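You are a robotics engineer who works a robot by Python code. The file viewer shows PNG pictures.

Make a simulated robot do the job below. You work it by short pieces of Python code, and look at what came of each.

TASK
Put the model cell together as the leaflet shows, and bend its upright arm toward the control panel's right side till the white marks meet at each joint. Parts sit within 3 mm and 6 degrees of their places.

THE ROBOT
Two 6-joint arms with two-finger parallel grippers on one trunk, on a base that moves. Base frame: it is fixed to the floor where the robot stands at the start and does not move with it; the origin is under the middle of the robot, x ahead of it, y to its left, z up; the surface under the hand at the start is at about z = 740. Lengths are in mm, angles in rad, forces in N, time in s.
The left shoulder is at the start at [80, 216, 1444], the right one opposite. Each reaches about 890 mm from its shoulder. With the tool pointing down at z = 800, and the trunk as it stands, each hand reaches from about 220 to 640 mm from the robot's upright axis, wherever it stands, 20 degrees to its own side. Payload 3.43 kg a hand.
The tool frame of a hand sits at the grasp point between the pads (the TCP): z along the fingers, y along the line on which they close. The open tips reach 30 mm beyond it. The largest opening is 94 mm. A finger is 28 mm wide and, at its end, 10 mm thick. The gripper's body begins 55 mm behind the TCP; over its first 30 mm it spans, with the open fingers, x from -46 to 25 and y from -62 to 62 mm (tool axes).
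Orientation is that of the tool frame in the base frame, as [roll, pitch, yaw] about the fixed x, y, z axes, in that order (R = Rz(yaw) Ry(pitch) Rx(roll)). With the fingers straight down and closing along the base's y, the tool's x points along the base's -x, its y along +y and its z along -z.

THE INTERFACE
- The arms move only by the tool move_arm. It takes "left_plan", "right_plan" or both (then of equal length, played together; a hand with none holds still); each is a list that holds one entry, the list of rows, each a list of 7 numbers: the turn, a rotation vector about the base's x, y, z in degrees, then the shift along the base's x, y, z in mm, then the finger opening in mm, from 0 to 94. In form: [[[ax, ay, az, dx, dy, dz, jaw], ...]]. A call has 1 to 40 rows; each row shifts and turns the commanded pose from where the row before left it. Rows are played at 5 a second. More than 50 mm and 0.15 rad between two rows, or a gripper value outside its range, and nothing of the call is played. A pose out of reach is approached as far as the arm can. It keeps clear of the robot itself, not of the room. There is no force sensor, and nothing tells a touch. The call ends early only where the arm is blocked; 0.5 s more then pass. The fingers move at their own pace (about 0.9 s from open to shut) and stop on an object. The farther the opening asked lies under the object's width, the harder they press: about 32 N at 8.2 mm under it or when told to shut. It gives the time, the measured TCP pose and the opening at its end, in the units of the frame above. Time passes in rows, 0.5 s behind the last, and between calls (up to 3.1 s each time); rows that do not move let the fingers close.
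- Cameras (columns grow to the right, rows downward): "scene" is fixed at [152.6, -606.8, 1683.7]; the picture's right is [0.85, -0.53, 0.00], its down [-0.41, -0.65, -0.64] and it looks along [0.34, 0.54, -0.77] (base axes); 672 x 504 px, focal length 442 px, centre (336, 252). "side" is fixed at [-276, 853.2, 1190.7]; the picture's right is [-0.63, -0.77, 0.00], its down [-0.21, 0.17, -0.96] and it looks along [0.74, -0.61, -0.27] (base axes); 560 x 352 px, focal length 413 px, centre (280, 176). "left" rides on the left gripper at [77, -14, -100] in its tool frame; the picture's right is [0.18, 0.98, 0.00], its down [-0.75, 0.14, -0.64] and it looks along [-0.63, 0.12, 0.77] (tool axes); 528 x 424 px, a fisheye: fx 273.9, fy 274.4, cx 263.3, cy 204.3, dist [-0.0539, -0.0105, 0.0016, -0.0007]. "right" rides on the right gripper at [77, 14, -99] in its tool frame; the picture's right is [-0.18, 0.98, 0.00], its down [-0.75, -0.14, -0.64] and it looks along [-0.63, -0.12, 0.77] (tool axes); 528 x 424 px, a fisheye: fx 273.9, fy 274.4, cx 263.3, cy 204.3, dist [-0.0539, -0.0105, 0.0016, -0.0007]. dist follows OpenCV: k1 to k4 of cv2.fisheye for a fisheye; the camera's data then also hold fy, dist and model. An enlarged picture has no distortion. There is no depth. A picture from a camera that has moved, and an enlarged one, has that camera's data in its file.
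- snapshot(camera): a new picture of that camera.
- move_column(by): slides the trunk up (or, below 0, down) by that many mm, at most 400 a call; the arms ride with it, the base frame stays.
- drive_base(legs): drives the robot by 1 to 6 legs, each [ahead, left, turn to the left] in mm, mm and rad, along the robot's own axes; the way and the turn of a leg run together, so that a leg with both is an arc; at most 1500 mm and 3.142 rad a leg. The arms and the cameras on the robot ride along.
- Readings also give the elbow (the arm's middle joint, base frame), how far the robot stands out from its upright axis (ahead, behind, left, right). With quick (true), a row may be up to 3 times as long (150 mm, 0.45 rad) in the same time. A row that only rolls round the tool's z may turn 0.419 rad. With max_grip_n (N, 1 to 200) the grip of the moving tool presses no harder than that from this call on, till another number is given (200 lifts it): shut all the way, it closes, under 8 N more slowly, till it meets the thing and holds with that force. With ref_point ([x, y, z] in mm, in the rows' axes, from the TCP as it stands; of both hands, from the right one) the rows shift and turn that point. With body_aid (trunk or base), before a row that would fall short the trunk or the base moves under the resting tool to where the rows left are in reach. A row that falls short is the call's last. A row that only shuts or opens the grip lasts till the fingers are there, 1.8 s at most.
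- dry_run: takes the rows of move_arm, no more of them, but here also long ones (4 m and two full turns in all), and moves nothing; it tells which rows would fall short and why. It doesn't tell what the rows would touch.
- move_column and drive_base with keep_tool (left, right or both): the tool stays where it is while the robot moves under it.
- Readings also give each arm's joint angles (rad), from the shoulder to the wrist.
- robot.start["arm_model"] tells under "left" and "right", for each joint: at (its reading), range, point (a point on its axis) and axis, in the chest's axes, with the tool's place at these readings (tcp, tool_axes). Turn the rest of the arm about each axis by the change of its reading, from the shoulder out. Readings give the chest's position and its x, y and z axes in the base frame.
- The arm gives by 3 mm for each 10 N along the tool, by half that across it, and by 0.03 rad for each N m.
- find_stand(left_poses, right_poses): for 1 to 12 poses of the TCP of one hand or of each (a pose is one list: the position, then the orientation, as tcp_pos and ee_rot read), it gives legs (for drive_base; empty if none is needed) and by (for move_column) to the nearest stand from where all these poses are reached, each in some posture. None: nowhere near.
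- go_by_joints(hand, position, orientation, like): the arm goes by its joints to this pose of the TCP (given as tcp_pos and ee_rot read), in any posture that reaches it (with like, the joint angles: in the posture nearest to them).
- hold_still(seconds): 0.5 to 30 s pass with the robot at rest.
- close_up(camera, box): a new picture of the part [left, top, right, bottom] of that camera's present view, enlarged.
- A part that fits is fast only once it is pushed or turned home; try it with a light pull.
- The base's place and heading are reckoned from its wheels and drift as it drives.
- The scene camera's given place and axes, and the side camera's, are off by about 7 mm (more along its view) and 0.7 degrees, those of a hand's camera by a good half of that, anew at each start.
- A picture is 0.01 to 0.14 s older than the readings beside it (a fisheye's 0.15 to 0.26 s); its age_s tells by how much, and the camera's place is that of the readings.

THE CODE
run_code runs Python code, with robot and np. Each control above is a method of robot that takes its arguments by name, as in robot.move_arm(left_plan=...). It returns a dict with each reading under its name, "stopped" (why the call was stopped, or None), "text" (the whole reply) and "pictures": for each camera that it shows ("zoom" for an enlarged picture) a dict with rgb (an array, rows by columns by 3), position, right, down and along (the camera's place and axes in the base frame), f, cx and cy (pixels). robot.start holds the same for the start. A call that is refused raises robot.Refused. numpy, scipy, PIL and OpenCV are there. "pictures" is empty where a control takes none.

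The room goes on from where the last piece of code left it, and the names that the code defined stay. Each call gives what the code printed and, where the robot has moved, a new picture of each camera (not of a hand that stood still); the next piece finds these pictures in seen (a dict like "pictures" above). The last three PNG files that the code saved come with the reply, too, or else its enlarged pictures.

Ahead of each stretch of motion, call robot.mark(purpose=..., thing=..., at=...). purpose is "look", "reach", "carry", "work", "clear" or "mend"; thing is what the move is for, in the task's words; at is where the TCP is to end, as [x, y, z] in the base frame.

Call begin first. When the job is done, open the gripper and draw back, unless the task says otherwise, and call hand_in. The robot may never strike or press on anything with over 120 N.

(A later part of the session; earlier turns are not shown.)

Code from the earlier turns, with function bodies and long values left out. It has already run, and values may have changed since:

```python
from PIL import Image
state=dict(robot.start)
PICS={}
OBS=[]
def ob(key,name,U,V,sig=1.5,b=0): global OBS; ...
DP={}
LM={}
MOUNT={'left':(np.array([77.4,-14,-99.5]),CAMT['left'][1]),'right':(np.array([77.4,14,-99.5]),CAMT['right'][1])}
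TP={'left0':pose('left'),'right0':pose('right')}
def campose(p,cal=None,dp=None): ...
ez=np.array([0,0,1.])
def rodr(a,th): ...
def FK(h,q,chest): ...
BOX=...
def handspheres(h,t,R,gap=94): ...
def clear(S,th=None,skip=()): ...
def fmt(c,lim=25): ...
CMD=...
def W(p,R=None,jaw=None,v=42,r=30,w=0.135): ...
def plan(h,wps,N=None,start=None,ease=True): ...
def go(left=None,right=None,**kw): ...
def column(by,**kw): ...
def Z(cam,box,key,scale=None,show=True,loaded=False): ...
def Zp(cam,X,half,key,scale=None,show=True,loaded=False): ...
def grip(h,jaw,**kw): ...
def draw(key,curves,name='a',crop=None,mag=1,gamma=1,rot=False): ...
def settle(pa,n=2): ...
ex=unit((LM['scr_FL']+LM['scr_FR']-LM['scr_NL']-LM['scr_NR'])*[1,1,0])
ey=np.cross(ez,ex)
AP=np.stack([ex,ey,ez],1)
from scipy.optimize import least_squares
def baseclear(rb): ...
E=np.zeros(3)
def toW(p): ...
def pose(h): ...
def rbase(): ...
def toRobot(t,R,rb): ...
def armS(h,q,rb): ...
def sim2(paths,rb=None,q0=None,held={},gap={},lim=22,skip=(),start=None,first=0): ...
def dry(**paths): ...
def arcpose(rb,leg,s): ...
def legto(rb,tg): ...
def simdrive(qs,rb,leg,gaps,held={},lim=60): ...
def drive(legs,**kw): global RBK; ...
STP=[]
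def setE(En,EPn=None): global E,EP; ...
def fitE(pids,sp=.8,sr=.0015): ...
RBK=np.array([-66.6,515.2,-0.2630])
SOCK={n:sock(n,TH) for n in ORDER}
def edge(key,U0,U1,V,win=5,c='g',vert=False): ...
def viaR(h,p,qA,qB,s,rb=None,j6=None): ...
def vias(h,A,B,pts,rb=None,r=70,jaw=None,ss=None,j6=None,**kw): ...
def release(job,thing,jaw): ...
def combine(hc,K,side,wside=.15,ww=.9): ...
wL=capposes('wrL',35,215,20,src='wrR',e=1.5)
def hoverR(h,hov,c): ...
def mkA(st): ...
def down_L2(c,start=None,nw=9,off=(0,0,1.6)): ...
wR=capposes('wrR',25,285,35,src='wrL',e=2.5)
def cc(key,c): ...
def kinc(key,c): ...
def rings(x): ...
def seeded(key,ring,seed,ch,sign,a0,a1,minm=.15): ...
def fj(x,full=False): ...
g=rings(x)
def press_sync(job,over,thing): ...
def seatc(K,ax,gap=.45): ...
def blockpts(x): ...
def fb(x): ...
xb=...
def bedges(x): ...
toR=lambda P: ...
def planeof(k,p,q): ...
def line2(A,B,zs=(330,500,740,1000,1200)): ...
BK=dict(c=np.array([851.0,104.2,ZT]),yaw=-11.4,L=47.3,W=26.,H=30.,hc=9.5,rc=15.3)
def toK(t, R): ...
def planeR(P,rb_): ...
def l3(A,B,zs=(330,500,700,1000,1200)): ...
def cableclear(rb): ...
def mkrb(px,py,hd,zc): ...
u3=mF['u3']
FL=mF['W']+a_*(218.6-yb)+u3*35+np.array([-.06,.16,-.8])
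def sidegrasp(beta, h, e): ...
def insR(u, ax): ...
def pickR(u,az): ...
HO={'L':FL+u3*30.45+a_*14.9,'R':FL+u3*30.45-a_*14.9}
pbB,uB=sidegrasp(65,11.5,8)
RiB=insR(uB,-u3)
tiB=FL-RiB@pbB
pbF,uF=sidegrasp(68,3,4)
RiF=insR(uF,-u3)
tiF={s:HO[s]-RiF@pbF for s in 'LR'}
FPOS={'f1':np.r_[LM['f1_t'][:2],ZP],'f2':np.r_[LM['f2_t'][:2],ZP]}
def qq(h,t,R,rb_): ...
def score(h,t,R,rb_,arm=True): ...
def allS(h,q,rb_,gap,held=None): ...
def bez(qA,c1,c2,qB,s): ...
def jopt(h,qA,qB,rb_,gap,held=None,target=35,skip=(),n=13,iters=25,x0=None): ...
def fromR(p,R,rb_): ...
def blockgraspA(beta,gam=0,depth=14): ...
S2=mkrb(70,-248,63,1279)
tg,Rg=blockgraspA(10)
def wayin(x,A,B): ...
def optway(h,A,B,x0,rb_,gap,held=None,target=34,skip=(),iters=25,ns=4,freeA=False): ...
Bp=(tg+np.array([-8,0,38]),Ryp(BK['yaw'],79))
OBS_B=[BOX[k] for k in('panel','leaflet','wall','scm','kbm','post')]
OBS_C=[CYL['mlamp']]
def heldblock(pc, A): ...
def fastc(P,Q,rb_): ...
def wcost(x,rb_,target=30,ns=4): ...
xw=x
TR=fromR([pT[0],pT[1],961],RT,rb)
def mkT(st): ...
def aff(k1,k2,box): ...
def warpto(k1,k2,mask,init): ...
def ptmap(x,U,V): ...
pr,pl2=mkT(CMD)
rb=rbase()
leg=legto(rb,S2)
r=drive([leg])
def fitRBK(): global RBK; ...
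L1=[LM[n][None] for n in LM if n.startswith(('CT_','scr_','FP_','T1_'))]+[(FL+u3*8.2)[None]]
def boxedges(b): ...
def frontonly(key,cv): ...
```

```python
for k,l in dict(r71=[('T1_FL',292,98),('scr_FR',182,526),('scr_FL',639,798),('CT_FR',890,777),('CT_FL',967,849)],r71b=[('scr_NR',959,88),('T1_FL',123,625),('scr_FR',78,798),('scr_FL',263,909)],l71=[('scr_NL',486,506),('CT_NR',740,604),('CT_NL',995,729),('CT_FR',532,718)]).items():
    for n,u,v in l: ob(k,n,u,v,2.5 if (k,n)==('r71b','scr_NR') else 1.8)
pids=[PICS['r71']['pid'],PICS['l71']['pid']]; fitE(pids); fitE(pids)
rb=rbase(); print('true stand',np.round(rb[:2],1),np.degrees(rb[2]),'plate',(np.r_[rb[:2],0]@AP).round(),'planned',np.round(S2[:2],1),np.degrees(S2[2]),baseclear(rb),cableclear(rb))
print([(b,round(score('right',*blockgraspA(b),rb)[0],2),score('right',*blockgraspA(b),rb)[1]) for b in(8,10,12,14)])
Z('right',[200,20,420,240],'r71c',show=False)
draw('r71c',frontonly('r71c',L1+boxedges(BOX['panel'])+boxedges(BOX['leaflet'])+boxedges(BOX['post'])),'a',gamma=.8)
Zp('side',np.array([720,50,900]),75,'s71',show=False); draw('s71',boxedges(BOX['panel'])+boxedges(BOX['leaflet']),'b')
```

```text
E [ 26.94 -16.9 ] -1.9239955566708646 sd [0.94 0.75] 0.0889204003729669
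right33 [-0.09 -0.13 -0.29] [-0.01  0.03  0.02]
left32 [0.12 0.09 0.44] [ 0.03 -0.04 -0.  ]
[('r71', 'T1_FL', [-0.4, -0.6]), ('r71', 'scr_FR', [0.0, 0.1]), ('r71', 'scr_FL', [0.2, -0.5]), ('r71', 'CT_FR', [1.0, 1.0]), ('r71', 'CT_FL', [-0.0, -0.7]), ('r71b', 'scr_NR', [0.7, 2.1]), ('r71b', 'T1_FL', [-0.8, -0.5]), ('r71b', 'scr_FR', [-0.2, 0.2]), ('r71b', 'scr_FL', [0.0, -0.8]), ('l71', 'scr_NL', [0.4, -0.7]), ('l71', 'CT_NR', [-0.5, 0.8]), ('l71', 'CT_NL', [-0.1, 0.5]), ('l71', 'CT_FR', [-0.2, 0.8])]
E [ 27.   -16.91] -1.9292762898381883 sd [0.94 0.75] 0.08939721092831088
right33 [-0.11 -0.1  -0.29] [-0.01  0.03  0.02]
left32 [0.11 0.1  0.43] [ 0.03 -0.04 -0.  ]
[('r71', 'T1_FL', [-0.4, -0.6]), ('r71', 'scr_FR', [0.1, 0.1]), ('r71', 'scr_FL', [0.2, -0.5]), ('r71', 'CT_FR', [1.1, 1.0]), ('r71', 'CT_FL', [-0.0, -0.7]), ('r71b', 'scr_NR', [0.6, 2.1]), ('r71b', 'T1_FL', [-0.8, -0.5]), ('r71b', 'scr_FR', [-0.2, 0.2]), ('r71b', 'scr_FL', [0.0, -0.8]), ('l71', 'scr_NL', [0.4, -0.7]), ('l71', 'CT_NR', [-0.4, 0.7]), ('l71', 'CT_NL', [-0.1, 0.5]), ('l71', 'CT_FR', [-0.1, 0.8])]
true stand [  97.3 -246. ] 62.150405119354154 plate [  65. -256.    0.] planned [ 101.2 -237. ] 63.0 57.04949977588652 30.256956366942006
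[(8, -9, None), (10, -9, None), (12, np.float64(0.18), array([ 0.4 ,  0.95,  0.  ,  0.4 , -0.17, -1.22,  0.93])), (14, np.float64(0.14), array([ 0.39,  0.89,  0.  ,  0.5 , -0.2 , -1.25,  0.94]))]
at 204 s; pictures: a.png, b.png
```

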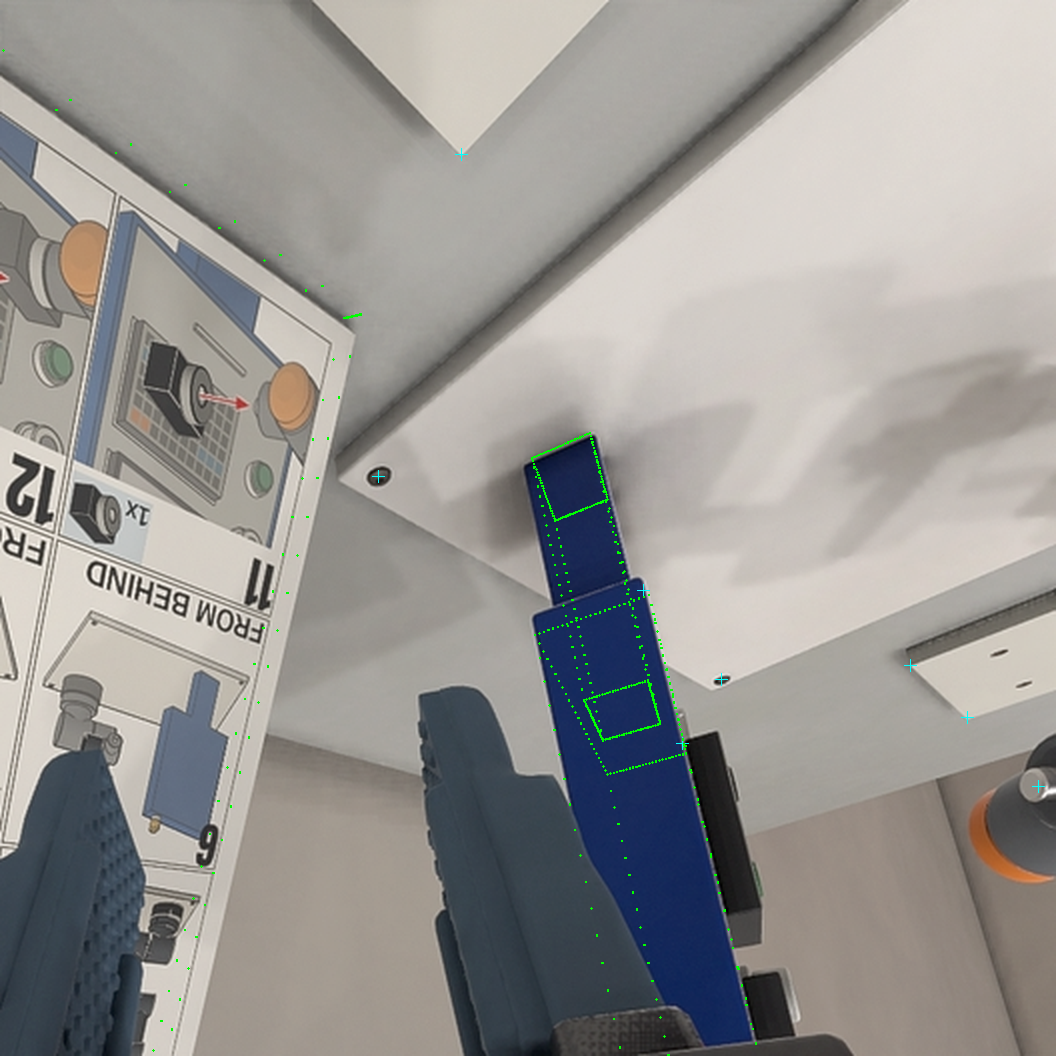

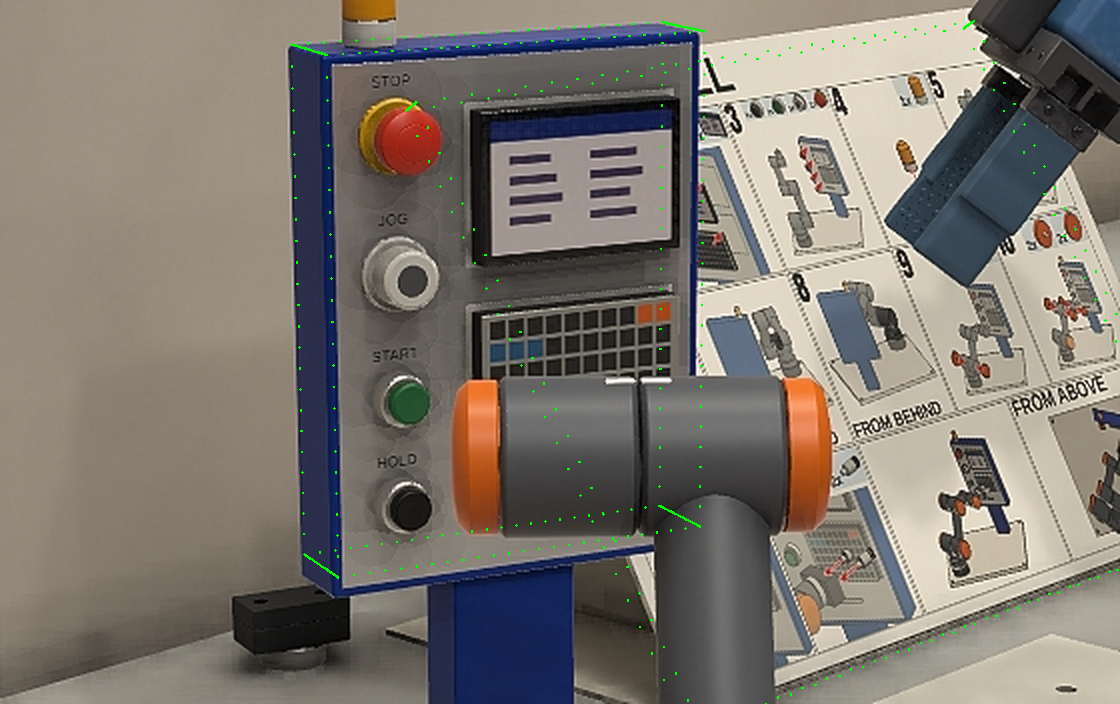

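```python
import inspect
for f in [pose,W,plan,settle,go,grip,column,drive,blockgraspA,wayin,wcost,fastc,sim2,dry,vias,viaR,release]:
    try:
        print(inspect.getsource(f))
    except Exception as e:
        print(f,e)
```

```text
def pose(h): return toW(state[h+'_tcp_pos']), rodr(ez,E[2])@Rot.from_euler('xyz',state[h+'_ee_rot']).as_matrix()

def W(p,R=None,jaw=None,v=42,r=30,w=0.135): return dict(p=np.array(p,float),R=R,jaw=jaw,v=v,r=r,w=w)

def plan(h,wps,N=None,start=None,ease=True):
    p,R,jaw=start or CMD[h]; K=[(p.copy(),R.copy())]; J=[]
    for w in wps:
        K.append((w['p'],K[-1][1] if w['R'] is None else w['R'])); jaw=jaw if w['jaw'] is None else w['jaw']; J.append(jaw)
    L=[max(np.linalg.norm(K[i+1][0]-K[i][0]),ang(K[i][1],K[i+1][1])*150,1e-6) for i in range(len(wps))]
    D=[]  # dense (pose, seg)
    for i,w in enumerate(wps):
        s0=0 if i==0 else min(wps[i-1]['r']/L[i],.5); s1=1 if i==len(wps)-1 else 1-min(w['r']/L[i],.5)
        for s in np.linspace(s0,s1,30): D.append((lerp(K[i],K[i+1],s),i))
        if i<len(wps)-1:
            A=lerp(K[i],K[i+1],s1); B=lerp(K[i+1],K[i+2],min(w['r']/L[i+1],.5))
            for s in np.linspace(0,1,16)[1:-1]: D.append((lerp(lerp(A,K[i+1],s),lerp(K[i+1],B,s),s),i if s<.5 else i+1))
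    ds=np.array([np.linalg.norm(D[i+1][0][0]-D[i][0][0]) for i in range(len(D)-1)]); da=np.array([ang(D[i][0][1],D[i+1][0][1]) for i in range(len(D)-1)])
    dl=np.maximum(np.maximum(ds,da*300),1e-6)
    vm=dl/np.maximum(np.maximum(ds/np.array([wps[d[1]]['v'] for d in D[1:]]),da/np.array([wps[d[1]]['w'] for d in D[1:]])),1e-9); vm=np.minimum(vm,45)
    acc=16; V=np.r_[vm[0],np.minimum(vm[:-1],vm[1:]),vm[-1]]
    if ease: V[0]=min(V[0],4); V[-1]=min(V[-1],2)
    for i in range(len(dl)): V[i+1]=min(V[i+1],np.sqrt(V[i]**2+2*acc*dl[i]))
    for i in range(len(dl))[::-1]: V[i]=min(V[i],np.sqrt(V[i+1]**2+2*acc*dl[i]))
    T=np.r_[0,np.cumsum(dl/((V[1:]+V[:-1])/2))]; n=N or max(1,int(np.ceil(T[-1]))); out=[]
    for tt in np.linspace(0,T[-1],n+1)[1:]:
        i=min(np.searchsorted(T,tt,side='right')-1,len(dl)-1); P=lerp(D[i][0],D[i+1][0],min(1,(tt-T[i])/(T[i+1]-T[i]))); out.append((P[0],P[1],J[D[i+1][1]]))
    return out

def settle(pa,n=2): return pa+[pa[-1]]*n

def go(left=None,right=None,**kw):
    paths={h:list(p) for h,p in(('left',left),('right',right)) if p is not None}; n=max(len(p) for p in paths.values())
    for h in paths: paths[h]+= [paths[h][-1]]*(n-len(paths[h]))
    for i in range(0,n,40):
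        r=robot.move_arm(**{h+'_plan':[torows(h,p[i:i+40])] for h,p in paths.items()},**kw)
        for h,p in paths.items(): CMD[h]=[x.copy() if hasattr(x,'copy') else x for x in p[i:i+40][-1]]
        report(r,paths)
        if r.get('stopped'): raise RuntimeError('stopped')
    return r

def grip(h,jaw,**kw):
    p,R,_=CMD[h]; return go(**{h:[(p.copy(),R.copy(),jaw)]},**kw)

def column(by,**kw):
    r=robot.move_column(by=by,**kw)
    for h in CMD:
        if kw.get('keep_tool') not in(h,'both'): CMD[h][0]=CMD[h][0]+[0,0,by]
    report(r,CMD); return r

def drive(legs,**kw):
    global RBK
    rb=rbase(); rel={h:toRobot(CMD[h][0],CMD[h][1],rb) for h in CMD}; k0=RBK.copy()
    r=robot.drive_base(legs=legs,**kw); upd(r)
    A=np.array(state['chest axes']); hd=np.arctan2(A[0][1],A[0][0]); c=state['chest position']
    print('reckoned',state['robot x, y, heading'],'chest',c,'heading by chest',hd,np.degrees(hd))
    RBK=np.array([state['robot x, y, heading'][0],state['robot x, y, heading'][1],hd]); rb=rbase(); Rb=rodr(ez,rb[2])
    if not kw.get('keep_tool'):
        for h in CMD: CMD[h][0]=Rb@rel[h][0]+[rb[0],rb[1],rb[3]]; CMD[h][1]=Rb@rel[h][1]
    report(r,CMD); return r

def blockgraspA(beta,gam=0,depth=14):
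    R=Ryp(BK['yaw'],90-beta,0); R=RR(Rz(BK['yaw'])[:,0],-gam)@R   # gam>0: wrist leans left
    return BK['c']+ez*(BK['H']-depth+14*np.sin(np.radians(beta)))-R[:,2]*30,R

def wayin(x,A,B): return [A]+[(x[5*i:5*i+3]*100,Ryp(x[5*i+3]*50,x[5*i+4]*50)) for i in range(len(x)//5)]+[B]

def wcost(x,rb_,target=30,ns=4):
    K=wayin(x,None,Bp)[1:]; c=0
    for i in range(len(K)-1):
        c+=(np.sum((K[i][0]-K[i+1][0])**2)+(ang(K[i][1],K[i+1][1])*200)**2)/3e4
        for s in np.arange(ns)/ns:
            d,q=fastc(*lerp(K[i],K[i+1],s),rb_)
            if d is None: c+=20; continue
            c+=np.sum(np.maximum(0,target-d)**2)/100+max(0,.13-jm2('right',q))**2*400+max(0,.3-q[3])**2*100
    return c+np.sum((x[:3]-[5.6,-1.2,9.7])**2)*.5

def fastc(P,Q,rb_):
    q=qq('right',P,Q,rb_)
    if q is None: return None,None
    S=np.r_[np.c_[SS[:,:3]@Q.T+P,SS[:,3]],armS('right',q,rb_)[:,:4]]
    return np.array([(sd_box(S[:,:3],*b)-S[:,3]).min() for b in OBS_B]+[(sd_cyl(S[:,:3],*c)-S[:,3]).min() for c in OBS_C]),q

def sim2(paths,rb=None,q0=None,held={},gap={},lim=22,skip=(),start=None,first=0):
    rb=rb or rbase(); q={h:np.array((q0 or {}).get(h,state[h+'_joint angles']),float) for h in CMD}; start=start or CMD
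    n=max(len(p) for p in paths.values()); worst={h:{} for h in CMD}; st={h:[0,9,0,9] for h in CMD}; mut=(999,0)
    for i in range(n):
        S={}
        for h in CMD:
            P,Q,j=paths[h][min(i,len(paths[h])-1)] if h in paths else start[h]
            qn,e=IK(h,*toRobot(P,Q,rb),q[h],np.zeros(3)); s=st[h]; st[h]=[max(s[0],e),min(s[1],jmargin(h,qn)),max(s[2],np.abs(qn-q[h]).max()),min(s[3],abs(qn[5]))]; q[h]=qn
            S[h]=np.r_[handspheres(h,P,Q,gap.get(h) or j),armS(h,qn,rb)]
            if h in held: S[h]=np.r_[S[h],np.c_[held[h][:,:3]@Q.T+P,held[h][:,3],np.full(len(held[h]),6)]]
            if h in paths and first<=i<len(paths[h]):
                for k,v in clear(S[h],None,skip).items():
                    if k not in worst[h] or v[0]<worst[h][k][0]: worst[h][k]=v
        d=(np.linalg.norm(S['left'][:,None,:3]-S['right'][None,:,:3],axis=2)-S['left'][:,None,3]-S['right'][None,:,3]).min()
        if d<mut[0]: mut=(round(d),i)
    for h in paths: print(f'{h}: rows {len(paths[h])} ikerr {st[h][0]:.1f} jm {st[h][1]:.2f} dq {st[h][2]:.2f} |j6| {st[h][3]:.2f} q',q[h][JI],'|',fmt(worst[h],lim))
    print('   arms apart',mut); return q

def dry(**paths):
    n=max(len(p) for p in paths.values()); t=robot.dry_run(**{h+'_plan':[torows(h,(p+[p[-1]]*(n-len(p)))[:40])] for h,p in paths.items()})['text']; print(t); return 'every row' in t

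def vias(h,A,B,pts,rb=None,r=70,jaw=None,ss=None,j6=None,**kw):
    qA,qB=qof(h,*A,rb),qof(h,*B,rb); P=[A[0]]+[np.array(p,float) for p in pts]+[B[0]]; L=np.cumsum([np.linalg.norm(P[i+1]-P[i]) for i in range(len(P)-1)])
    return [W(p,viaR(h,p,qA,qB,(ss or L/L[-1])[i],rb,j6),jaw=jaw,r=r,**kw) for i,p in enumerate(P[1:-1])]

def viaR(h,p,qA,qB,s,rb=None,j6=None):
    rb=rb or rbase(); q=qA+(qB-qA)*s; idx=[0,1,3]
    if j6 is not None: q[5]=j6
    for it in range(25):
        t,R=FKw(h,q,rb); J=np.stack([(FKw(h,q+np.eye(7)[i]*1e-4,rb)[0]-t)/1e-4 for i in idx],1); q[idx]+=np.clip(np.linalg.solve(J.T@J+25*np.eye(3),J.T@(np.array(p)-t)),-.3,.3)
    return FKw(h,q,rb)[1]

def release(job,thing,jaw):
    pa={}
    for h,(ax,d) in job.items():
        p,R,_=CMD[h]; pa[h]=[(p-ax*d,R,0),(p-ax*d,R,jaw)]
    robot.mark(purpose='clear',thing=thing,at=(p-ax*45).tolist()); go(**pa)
at 204 s; pictures: none, as the robot has not moved
```

```python
np.set_printoptions(precision=2,suppress=True,linewidth=160)
print(state)
print(rbase(),E,CMD)
print('xw',xw,'Bp',Bp,'tg',tg,Rg)
print(BK)
print('RiB',RiB,tiB,'pbB',pbB,uB)
print('RiF',RiF,tiF,pbF,uF,HO,FPOS)
print(list(OBS.keys()) if 'OBS' in globals() else None)
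print(list(PICS.keys())[-30:])
from PIL import Image
for c in ['scene','side','right']:
    r=robot.snapshot(camera=c); im=r['pictures'][c]['rgb']; Image.fromarray(im).resize((im.shape[1]*2,im.shape[0]*2),Image.LANCZOS).save(f'now_{c}.png')
```

```text
: array([ 152.6, -606.8, 1683.7]), 'right': array([ 0.85, -0.53,  0.  ]), 'down': array([-0.41, -0.65, -0.64]), 'along': array([ 0.34,  0.54, -0.77]), 'f': 441.8, 'cx': 336.0, 'cy': 252.0, 'age_s': 0.034, 'rgb': array([[[ 65,  91, 120],
        [ 64,  90, 120],
        [ 64,  89, 119],
        ...,
        [144, 132, 117],
        [144, 132, 118],
        [144, 132, 118]],

       [[ 64,  90, 119],
        [ 63,  88, 118],
        [ 63,  89, 118],
        ...,
        [145, 132, 117],
        [144, 131, 117],
        [143, 131, 117]],

       [[ 63,  88, 118],
        [ 64,  89, 119],
        [ 64,  90, 119],
        ...,
        [144, 131, 117],
        [144, 132, 117],
        [144, 132, 117]],

       ...,

       [[127,  70,  46],
        [127,  70,  45],
        [126,  70,  44],
        ...,
        [128, 123, 122],
        [129, 124, 123],
        [130, 125, 124]],

       [[125,  69,  44],
        [126,  69,  43],
        [124,  67,  40],
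        ...,
        [122, 116, 116],
        [126, 121, 120],
        [124, 119, 117]],

       [[123,  66,  39],
        [125,  67,  40],
        [121,  63,  35],
        ...,
        [125, 119, 119],
        [126, 120, 120],
        [136, 130, 129]]], shape=(504, 672, 3), dtype=uint8)}, 'right': {'position': array([ 542.2, -127.8, 1098.4]), 'right': array([ 0.18,  0.98, -0.  ]), 'down': array([ 0.75, -0.14,  0.64]), 'along': array([ 0.63, -0.12, -0.77]), 'f': 273.9, 'cx': 263.3, 'cy': 204.3, 'fy': 274.4, 'dist': array([-0.05, -0.01,  0.  , -0.  ]), 'model': 'fisheye', 'age_s': 0.186, 'rgb': array([[[0, 0, 0],
        [0, 0, 0],
        [0, 1, 0],
        ...,
        [1, 1, 1],
        [0, 0, 1],
        [2, 1, 2]],

       [[0, 0, 0],
        [1, 2, 1],
        [0, 0, 0],
        ...,
        [0, 0, 0],
        [0, 0, 0],
        [2, 1, 1]],

       [[0, 0, 0],
        [1, 0, 1],
        [1, 1, 1],
        ...,
        [1, 0, 0],
        [0, 0, 0],
        [0, 0, 0]],

       ...,

       [[1, 0, 0],
        [0, 0, 0],
        [1, 1, 1],
        ...,
        [0, 0, 0],
        [0, 0, 0],
        [0, 0, 0]],

       [[0, 0, 0],
        [0, 0, 0],
        [0, 0, 0],
        ...,
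        [0, 0, 0],
        [0, 0, 0],
        [0, 0, 0]],

       [[1, 1, 1],
        [0, 0, 0],
        [0, 0, 0],
        ...,
        [1, 0, 1],
        [0, 0, 0],
        [0, 0, 0]]], shape=(424, 528, 3), dtype=uint8)}, 'left': {'position': array([ 438.6,  360.3, 1099.3]), 'right': array([-0.18,  0.98, -0.  ]), 'down': array([0.75, 0.14, 0.64]), 'along': array([ 0.63,  0.12, -0.77]), 'f': 273.9, 'cx': 263.3, 'cy': 204.3, 'fy': 274.4, 'dist': array([-0.05, -0.01,  0.  , -0.  ]), 'model': 'fisheye', 'age_s': 0.197, 'rgb': array([[[0, 0, 0],
        [1, 1, 0],
        [0, 0, 0],
        ...,
        [1, 0, 0],
        [0, 0, 0],
        [0, 1, 0]],

       [[1, 1, 1],
        [0, 0, 0],
        [0, 0, 1],
        ...,
        [0, 0, 0],
        [0, 0, 0],
        [0, 1, 0]],

       [[1, 1, 2],
        [0, 0, 0],
        [0, 0, 0],
        ...,
        [0, 0, 0],
        [0, 0, 0],
        [0, 0, 1]],

       ...,

       [[0, 0, 0],
        [0, 0, 0],
        [0, 0, 0],
        ...,
        [0, 0, 0],
        [0, 0, 0],
        [0, 0, 0]],

       [[0, 0, 0],
        [0, 0, 0],
        [0, 0, 1],
        ...,
        [0, 0, 0],
        [0, 0, 0],
        [0, 0, 0]],

       [[0, 0, 0],
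        [1, 2, 2],
        [0, 1, 1],
        ...,
        [0, 1, 0],
        [0, 0, 0],
        [0, 1, 1]]], shape=(424, 528, 3), dtype=uint8)}, 'side': {'position': array([-276. ,  853.2, 1190.7]), 'right': array([-0.63, -0.77,  0.  ]), 'down': array([-0.21,  0.17, -0.96]), 'along': array([ 0.74, -0.61, -0.27]), 'f': 413.2, 'cx': 280.0, 'cy': 176.0, 'age_s': 0.044, 'rgb': array([[[156, 145, 130],
        [158, 147, 131],
        [157, 146, 130],
        ...,
        [ 79,  73,  66],
        [ 72,  64,  59],
        [ 37,  30,  25]],

       [[157, 145, 130],
        [157, 145, 130],
        [157, 145, 130],
        ...,
        [ 79,  73,  66],
        [ 66,  58,  51],
        [129, 119, 111]],

       [[157, 145, 131],
        [156, 144, 129],
        [157, 146, 131],
        ...,
        [ 75,  68,  61],
        [ 76,  67,  58],
        [122, 111, 100]],

       ...,

       [[152, 147, 137],
        [152, 147, 137],
        [152, 147, 136],
        ...,
        [ 79,  65,  58],
        [ 81,  66,  58],
        [ 88,  72,  63]],

       [[151, 147, 137],
        [150, 147, 136],
        [153, 149, 138],
        ...,
        [ 79,  65,  57],
        [ 80,  66,  57],
        [ 88,  72,  63]],

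       [[151, 148, 136],
        [151, 147, 137],
        [154, 150, 139],
        ...,
        [ 80,  68,  60],
        [ 84,  70,  62],
        [ 89,  74,  64]]], shape=(352, 560, 3), dtype=uint8)}}, 'arm_model': {'left': {'at': [0.35151, 0.34488, 0.0, 1.62734, 0.0, -1.97205, -0.35151], 'range': [[-1.8675, 1.8675], [-1.15192, 2.16421], [0.0, 0.0], [0.03491, 2.56563], [-2.86234, 2.86234], [-2.00713, 2.00713], [-3.00197, 3.00197]], 'point': [[79.6, 215.6, 102.1], [79.6, 215.6, 0.2], [114.1, 228.2, -102.1], [227.4, 269.7, -328.3], [328.8, 306.9, -322.7], [515.4, 375.4, -238.2], [515.5, 375.4, -308.2]], 'axis': [[-0.0003, -0.0001, 1.0], [0.3443, -0.9389, 0.0], [0.0, 0.0, 0.0], [0.3443, -0.9389, 0.0], [-0.8642, -0.3169, -0.3909], [0.3443, -0.9389, 0.0], [-0.0003, -0.0001, 1.0]], 'slides': [False, False, False, False, False, False, False], 'tcp': [515.5, 375.4, -443.2], 'tool_axes': [[-1.0, 0.0, -0.0003], [0.0, 1.0, 0.0001], [0.0003, 0.0001, -1.0]]}, 'right': {'at': [-0.13509, 0.57264, 0.0, 1.25803, 0.0, -1.83085, 0.13509], 'range': [[-1.8675, 1.8675], [-1.15192, 2.16421], [0.0, 0.0], [0.03491, 2.56563], [-2.86234, 2.86234], [-2.00713, 2.00713], [-3.00197, 3.00197]], 'point': [[79.6, -215.7, 102.1], [79.6, -215.7, 0.2], [138.0, -207.8, -91.1], [305.1, -185.0, -284.3], [411.9, -170.5, -293.9], [618.6, -142.4, -238.3], [618.6, -142.4, -308.3]], 'axis': [[0.0003, 0.0001, -1.0], [0.1347, -0.9909, 0.0], [0.0, 0.0, 0.0], [0.1347, -0.9909, 0.0], [0.9575, 0.1302, 0.2573], [0.1347, -0.9909, 0.0001], [0.0002, 0.0, -1.0]], 'slides': [False, False, False, False, False, False, False], 'tcp': [618.7, -142.4, -443.3], 'tool_axes': [[-1.0, 0.0, -0.0002], [0.0, 1.0, 0.0], [0.0002, 0.0, -1.0]]}}, "left joints allow a turn about the tool's z of": [2.269, -3.665], "right joints allow a turn about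 the tool's z of": [3.491, -2.443], 'cut short': 'leg 1'}
(np.float64(97.29460477921657), np.float64(-246.0129505139112), np.float64(1.0847292007810694), 1278.2) [ 27.   -16.91  -0.03] {'left': [array([ 24.58, 301.36, 949.3 ]), array([[-0.52, -0.67,  0.52],
       [-0.47,  0.74,  0.47],
       [-0.71,  0.  , -0.71]]), 50], 'right': [array([630.36, -98.9 , 960.3 ]), array([[-0.43, -0.84,  0.33],
       [-0.66,  0.54,  0.52],
       [-0.62, -0.  , -0.79]]), 50]}
xw [ 6.41 -0.65  9.61  1.19  1.06  6.97  0.04  9.88  1.09  1.09  7.69  0.89 10.14  0.99  1.07  8.21  1.33  9.27  0.21  1.91] Bp (array([837.89, 105.23, 826.78]), array([[-0.96,  0.2 ,  0.19],
       [ 0.19,  0.98, -0.04],
       [-0.19,  0.  , -0.98]])) tg [845.89 105.23 788.78] [[-0.97  0.2   0.17]
 [ 0.19  0.98 -0.03]
 [-0.17 -0.   -0.98]]
{'c': array([851. , 104.2, 740.8]), 'yaw': -11.4, 'L': 47.3, 'W': 26.0, 'H': 30.0, 'hc': 9.5, 'rc': 15.3}
RiB [[ 0.98  0.    0.22]
 [-0.22 -0.    0.98]
 [ 0.   -1.   -0.  ]] [549.05 127.54 920.23] pbB [-27.8    0.    27.61] [-0.91  0.    0.42]
RiF [[ 0.96  0.    0.27]
 [-0.27 -0.    0.96]
 [ 0.   -1.   -0.  ]] {'L': array([571.41, 122.52, 920.34]), 'R': array([553.29,  98.86, 920.34])} [-18.28   0.    27.42] [-0.93  0.    0.37] {'L': array([561.09, 153.81, 920.19]), 'R': array([542.97, 130.15, 920.19])} {'f1': array([ 427.79, -230.23,  752.69]), 'f2': array([ 433.64, -273.83,  752.69])}
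Traceback (most recent call last):
  File "code177", line 8, in <module>
    print(list(OBS.keys()) if 'OBS' in globals() else None)
               ^^^^^^^^
AttributeError: 'list' object has no attribute 'keys'
at 204 s; pictures: none, as the robot has not moved
```

```python
print({k:v for k,v in state.items() if k not in('pictures','arm_model','text')})
print(list(PICS.keys())[-30:])
from PIL import Image
for c in ['scene','side','right']:
    r=robot.snapshot(camera=c); im=r['pictures'][c]['rgb']; Image.fromarray(im).resize((im.shape[1]*2,im.shape[0]*2),Image.LANCZOS).save(f'now_{c}.png')
```

```text
{'stopped': None, 'time_s': 204.1, 'left_tcp_pos': [1.1, 303.2, 949.2], 'left_ee_rot': [3.141, 0.784, -2.373], 'left_finger_gap': 49.7, 'left_joint angles': [0.578, -0.059, 0.0, 2.346, 0.606, -1.714, -0.654], 'left_elbow': [-69.3, -61.3, 917.2], 'right_tcp_pos': [617.8, -75.2, 961.9], 'right_ee_rot': [3.135, 0.651, -2.117], 'right_finger_gap': 50.6, 'right_joint angles': [0.789, -0.079, 0.0, 2.485, 0.421, -1.855, -0.464], 'right_elbow': [331.2, -262.2, 917.0], 'trunk travel left (down, up)': [-610.0, 230.0], 'robot x, y, heading': [94.5, -241.9, 1.112], 'stands out': [491.0, 376.0, 425.0, 450.0], 'chest position': [92.0, -241.1, 1278.2], 'chest axes': [[0.4387, 0.8986, 0.0001], [-0.8986, 0.4387, 0.0007], [0.0005, -0.0004, 1.0]], "left joints allow a turn about the tool's z of": [2.269, -3.665], "right joints allow a turn about the tool's z of": [3.491, -2.443], 'cut short': 'leg 1'}
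['r62', 'c62', 'l63', 'r64', 'l64', 's64', 'c64', 'r64b', 'l64b', 'c65', 'r65', 'l65', 'l65e', 'l65b', 's65', 's66', 'l66', 'c67', 's67', 'c67b', 'c68', 'r68', 'l68', 'c69', 'l70', 'r71', 'r71b', 'l71', 'r71c', 's71']
at 204 s; pictures: now_scene.png, now_side.png, now_right.png
```

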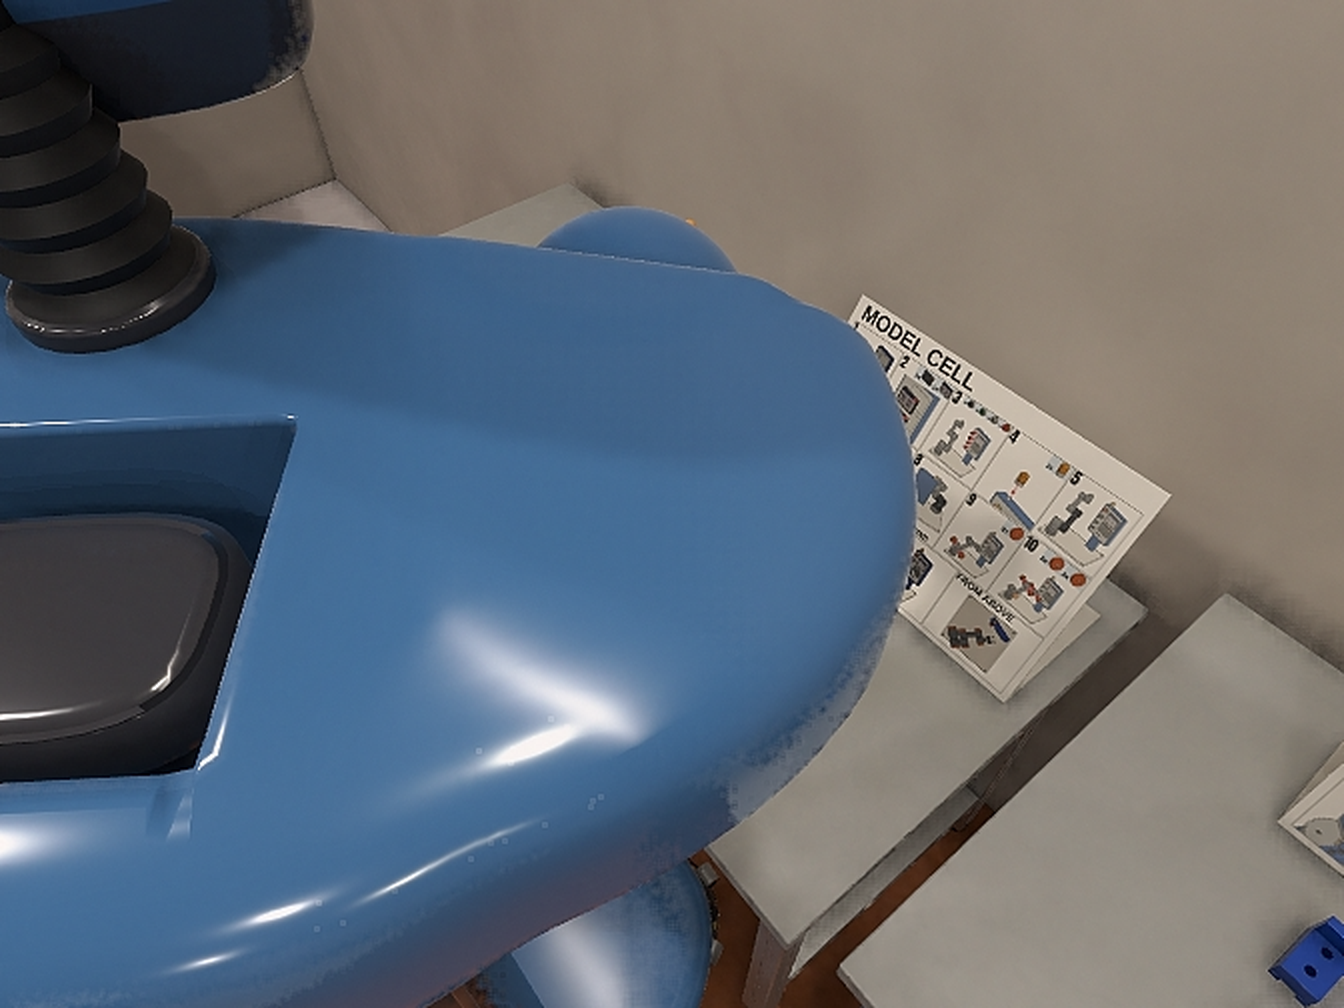

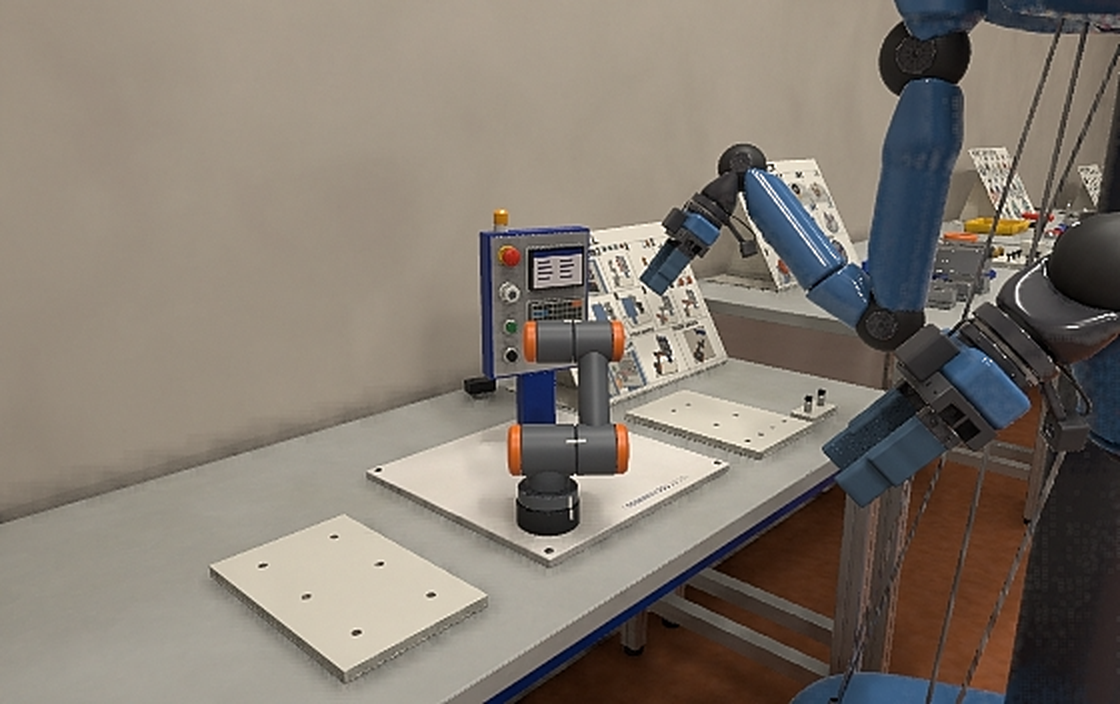

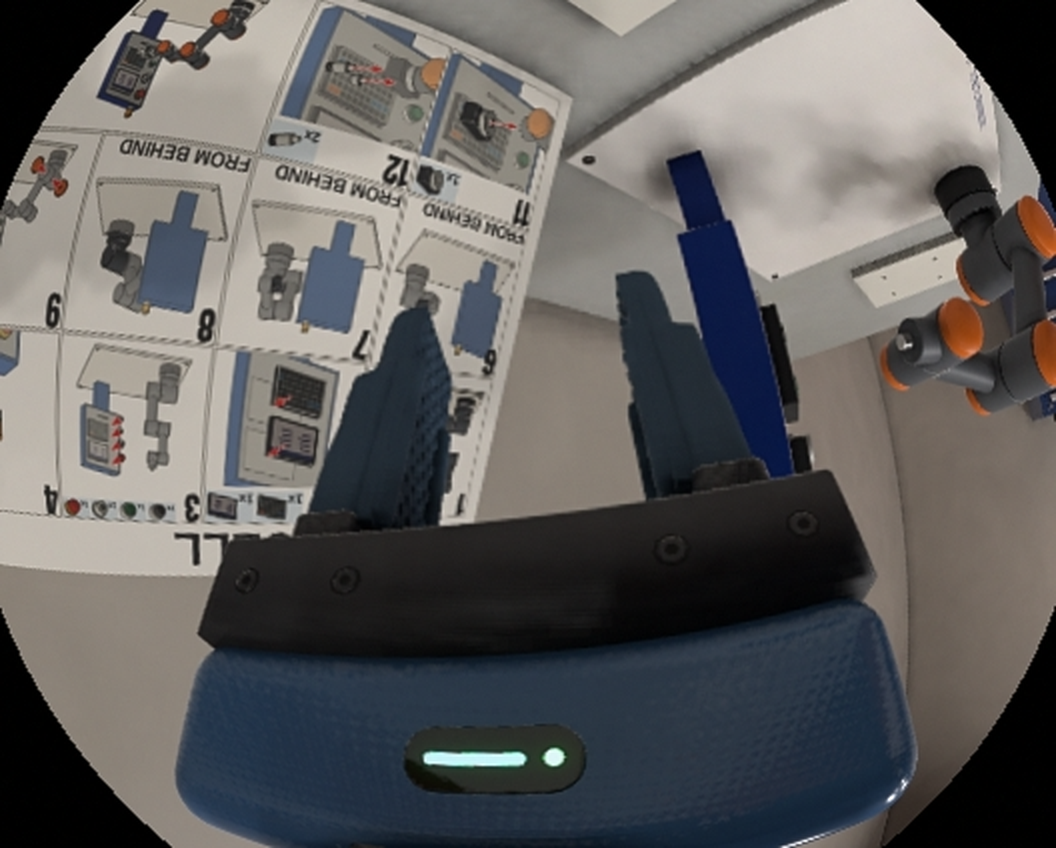

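```python
print(state['text'][:3000])
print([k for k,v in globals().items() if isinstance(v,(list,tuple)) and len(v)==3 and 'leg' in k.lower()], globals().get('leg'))
print(RBK)
```

```text
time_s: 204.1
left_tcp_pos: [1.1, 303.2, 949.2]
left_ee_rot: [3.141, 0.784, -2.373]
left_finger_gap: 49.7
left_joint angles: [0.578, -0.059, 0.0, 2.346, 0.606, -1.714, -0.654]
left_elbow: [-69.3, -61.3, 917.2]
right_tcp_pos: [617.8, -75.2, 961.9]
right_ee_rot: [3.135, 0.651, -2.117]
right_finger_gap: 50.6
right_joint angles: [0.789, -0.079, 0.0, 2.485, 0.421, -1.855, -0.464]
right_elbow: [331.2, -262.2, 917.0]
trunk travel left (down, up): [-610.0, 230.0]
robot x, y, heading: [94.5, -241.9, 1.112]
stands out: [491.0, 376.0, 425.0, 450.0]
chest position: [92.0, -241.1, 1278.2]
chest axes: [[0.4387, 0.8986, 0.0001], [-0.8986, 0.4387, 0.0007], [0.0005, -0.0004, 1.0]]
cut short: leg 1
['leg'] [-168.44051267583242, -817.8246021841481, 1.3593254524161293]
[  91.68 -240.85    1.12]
at 204 s; pictures: none, as the robot has not moved
```

```python
for k,v in list(globals().items()):
    if isinstance(v,tuple) and len(v)==4 and all(isinstance(x,(float,int,np.floating)) for x in v): print(k,np.round(v,3),round(np.degrees(v[2]),2))
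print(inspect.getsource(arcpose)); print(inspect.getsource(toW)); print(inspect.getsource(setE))
print(ex,ey)
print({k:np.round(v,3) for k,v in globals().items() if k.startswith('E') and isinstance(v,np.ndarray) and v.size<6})
```

```text
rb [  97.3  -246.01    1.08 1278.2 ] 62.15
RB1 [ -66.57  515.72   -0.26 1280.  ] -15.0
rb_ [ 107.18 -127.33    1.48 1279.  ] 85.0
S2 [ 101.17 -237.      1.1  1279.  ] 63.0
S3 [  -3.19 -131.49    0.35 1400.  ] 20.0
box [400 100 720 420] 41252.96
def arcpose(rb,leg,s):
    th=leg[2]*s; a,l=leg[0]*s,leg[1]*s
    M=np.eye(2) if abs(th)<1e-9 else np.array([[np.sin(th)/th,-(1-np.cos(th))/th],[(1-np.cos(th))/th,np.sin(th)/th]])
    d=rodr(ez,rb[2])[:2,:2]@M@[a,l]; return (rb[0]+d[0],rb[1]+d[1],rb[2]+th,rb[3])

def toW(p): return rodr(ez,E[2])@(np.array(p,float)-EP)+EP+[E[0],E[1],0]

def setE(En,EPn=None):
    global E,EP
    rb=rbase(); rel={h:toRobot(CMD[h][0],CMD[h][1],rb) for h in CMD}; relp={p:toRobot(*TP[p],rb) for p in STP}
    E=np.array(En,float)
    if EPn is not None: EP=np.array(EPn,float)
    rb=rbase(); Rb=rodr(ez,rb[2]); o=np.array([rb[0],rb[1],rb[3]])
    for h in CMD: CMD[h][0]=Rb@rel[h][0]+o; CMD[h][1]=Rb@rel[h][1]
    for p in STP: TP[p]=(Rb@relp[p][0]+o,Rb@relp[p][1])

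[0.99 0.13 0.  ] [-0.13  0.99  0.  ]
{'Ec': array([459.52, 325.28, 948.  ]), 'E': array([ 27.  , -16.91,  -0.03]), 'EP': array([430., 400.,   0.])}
at 204 s; pictures: none, as the robot has not moved
```

```python
st=arcpose(S2,[-leg[0],-leg[1],-leg[2]],1); print('start (planned frame)',np.round(st,3),np.degrees(st[2]))
for s in np.linspace(0,1,21):
    r_=arcpose(st,leg,s); c=np.array([r_[0],r_[1],0]); print(round(s,2),round(c@ex),round(c@ey),round(np.degrees(r_[2]),1),'base',round(baseclear(r_)),'cable',round(cableclear(r_)))
print('reckoned end',RBK,np.degrees(RBK[2]))
for k in ['l70','r71','r68','l68']: print(k,PICS[k]['position'],PICS[k].get('pid'),TP[PICS[k]['pid']][0])
Z('side',[340,170,560,352],'s72'); Z('scene',[200,380,480,504],'c72')
```

```text
start (planned frame) [ -64.91  517.1    -0.26 1279.  ] -14.883611408155424
0.0 2 521 -14.9 base 51 cable 117
0.05 -20 486 -11.0 base 90 cable 146
0.1 -40 449 -7.1 base 128 cable 173
0.15 -57 411 -3.2 base 166 cable 198
0.2 -71 372 0.7 base 203 cable 222
0.25 -83 332 4.6 base 240 cable 243
0.3 -92 291 8.5 base 277 cable 256
0.35 -98 250 12.4 base 313 cable 253
0.4 -102 208 16.3 base 349 cable 247
0.45 -102 166 20.2 base 384 cable 239
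0.5 -100 125 24.1 base 388 cable 229
0.55 -95 83 28.0 base 354 cable 217
0.6 -87 42 31.8 base 320 cable 203
0.65 -76 2 35.7 base 287 cable 187
0.7 -63 -38 39.6 base 253 cable 168
0.75 -47 -76 43.5 base 219 cable 149
0.8 -28 -114 47.4 base 186 cable 127
0.85 -7 -150 51.3 base 153 cable 104
0.9 16 -184 55.2 base 122 cable 79
0.95 42 -217 59.1 base 93 cable 53
1.0 70 -248 63.0 base 66 cable 25
reckoned end [  91.68 -240.85    1.12] 64.07968140919235
l70 [340.1 766.2 964.8] left31 [451.93 709.74 949.22]
r71 [ 543.  -173.9  994. ] right33 [629.   -99.04 961.85]
r68 [347.1 156.4 964.1] right32 [468.54 143.34 921.59]
l68 [ 526.8  317.3 1033.1] left30 [552.11 256.83 925.89]
at 204 s; pictures: s72.png, c72.png
```

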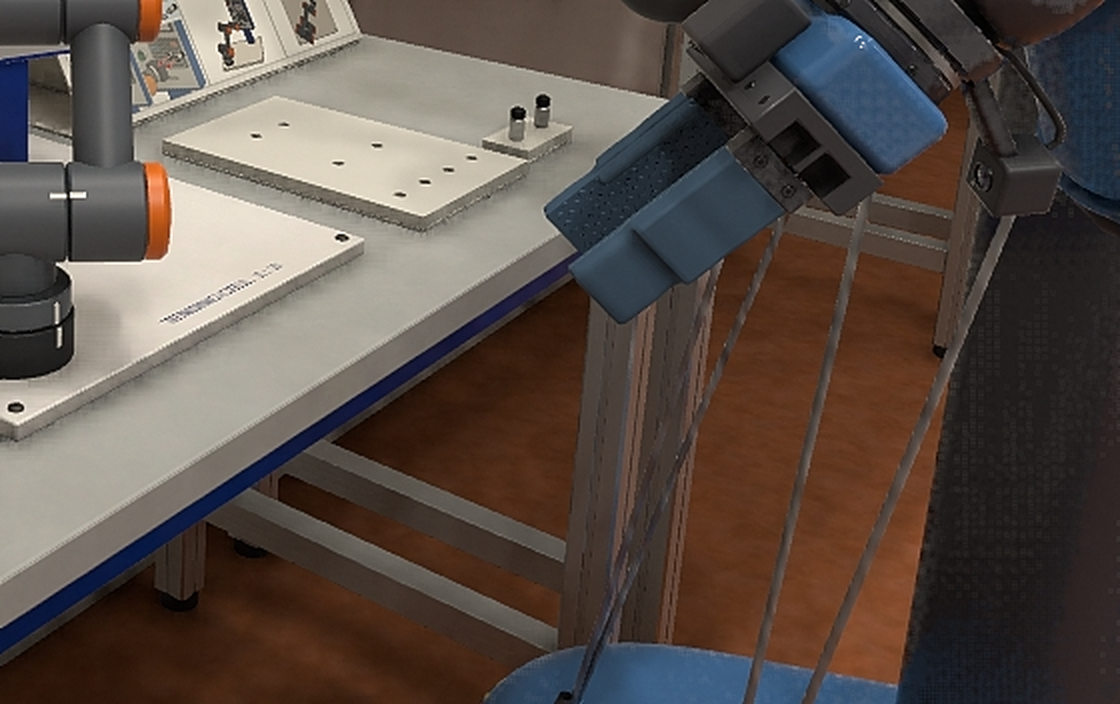

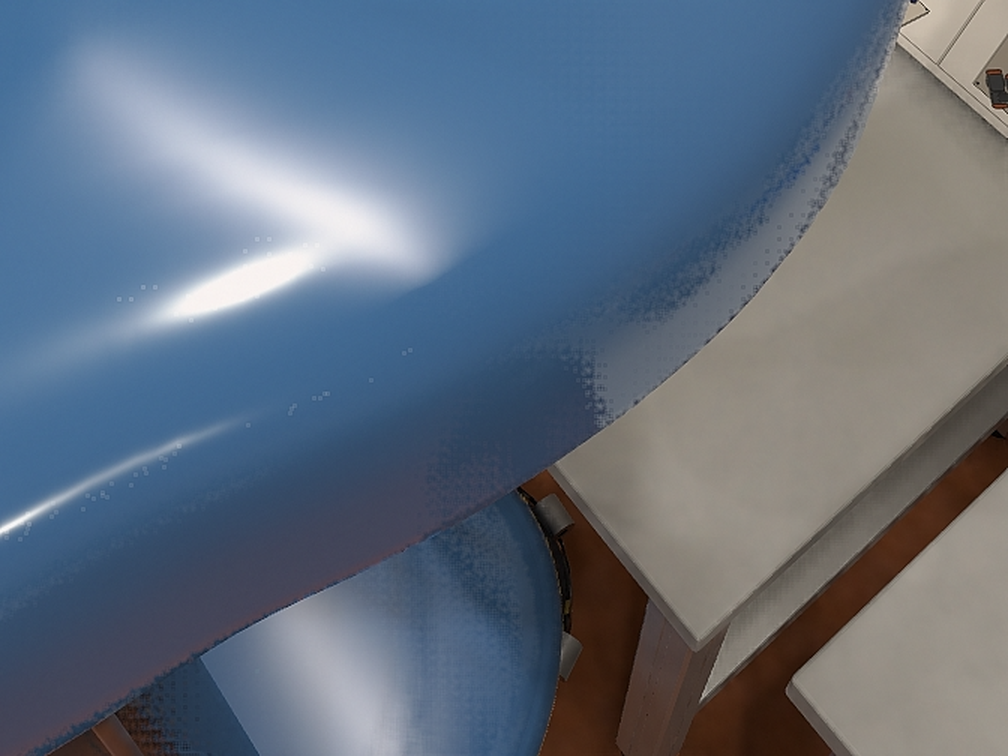

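```python
print(MOUNT)
for k,h in [('l70','left'),('r68','right'),('l68','left')]:
    t,R=TP[PICS[k]['pid']]; p=PICS[k]
    cw=t+R@np.array(MOUNT[h][0] if isinstance(MOUNT[h],(list,tuple)) else [77,-14 if h=='left' else 14,-100])
    print(k,cw,p['position'],cw-p['position'])
```

```text
{'left': (array([ 77.4, -14. , -99.5]), array([[ 0.18, -0.75, -0.63],
       [ 0.98,  0.14,  0.12],
       [ 0.  , -0.64,  0.77]])), 'right': (array([ 77.4,  14. , -99.5]), array([[-0.18, -0.75, -0.63],
       [ 0.98, -0.14, -0.12],
       [-0.  , -0.64,  0.77]]))}
l70 [341.26 769.65 965.01] [340.1 766.2 964.8] [1.16 3.45 0.21]
r68 [350.27 160.29 964.15] [347.1 156.4 964.1] [3.17 3.89 0.05]
l68 [ 529.16  321.11 1032.8 ] [ 526.8  317.3 1033.1] [ 2.36  3.81 -0.3 ]
at 204 s; pictures: none, as the robot has not moved
```

```python
rb=rbase()
for dz in(0,-15,-30):
    r_=(rb[0],rb[1],rb[2],rb[3]+dz)
    for be in(8,10,11,12,14):
        t,R=blockgraspA(be); q=qq('right',t,R,r_)
        if q is None: print(dz,be,'none'); continue
        S=np.r_[handspheres('right',t,R,62),armS('right',q,r_)]
        print(dz,be,np.round(q,2),fmt(clear(S,skip=('block',)),45))
print(len(OBS_B),len(OBS_C))
```

```text
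0 8 none
0 10 none
0 11 [ 0.4   0.99  0.    0.31 -0.16 -1.18  0.93] table:16(finger) panel:20(fore) lfoot:24(finger) leaflet:25(fore) wall:26(body)
0 12 [ 0.4   0.95  0.    0.4  -0.17 -1.22  0.93] table:16(finger) panel:18(fore) lfoot:24(finger) leaflet:28(fore) wall:28(body)
0 14 [ 0.39  0.89  0.    0.5  -0.2  -1.25  0.94] panel:14(fore) table:16(finger) lfoot:25(finger) leaflet:31(wrist) wall:32(body)
-15 8 [ 0.42  1.03  0.    0.27 -0.11 -1.22  0.9 ] table:15(finger) leaflet:19(fore) wall:21(body) lfoot:23(finger) panel:27(fore)
-15 10 [ 0.41  0.95  0.    0.45 -0.14 -1.29  0.91] table:15(finger) leaflet:22(fore) panel:23(fore) lfoot:24(finger) wall:25(body)
-15 11 [ 0.4   0.92  0.    0.5  -0.15 -1.3   0.91] table:16(finger) panel:20(fore) lfoot:24(finger) leaflet:25(fore) wall:26(body)
-15 12 [ 0.4   0.9   0.    0.54 -0.17 -1.31  0.92] table:16(finger) panel:18(fore) lfoot:24(finger) leaflet:27(fore) wall:28(body)
-15 14 [ 0.39  0.86  0.    0.61 -0.2  -1.32  0.93] panel:14(fore) table:16(finger) lfoot:25(finger) leaflet:31(wrist) wall:32(body)
-30 8 [ 0.42  0.96  0.    0.48 -0.11 -1.35  0.88] table:15(finger) leaflet:17(fore) wall:21(body) lfoot:23(finger) panel:28(fore)
-30 10 [ 0.41  0.91  0.    0.57 -0.14 -1.37  0.89] table:15(finger) leaflet:21(fore) panel:23(fore) lfoot:24(finger) wall:25(body)
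-30 11 [ 0.4   0.89  0.    0.61 -0.15 -1.38  0.9 ] table:16(finger) panel:20(fore) leaflet:24(fore) lfoot:24(finger) wall:26(body)
-30 12 [ 0.4   0.88  0.    0.64 -0.16 -1.38  0.9 ] table:16(finger) panel:18(fore) lfoot:24(finger) leaflet:26(fore) wall:28(body)
-30 14 [ 0.39  0.85  0.    0.69 -0.19 -1.39  0.92] panel:14(fore) table:16(finger) lfoot:25(finger) leaflet:31(fore) wall:32(body)
6 1
at 204 s; pictures: none, as the robot has not moved
```

```python
from scipy.optimize import minimize
import time
# true extents: panel 7 mm lower, leaflet 3 mm further left
c,Rm,hs=BOX['panel']; BOX['panel']=(c-ez*3.5,Rm,np.array(hs,float)+[0,0,3.5])
c,Rm,hs=BOX['leaflet']; BOX['leaflet']=(c+ey*1.5,Rm,np.array(hs,float)+[0,1.5,0])
print([ [np.round(b[0]).tolist(),np.round(b[2]).tolist()] for b in OBS_B], OBS_C)
```

```text
[[[641.0, 142.0, 950.0], [17.0, 78.0, 98.0]], [[777.0, -174.0, 866.0], [152, 210, 4]], [[1008.0, 114.0, 1003.0], [100, 2000, 1000]], [[616.0, 127.0, 996.0], [5.0, 42.0, 29.0]], [[616.0, 127.0, 921.0], [5.0, 42.0, 28.0]], [[642.0, 142.0, 803.0], [11, 23, 52]]] [(array([ 653.93,  193.88, 1048.52]), array([ 653.93,  193.88, 1078.02]), 10)]
at 204 s; pictures: none, as the robot has not moved
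```

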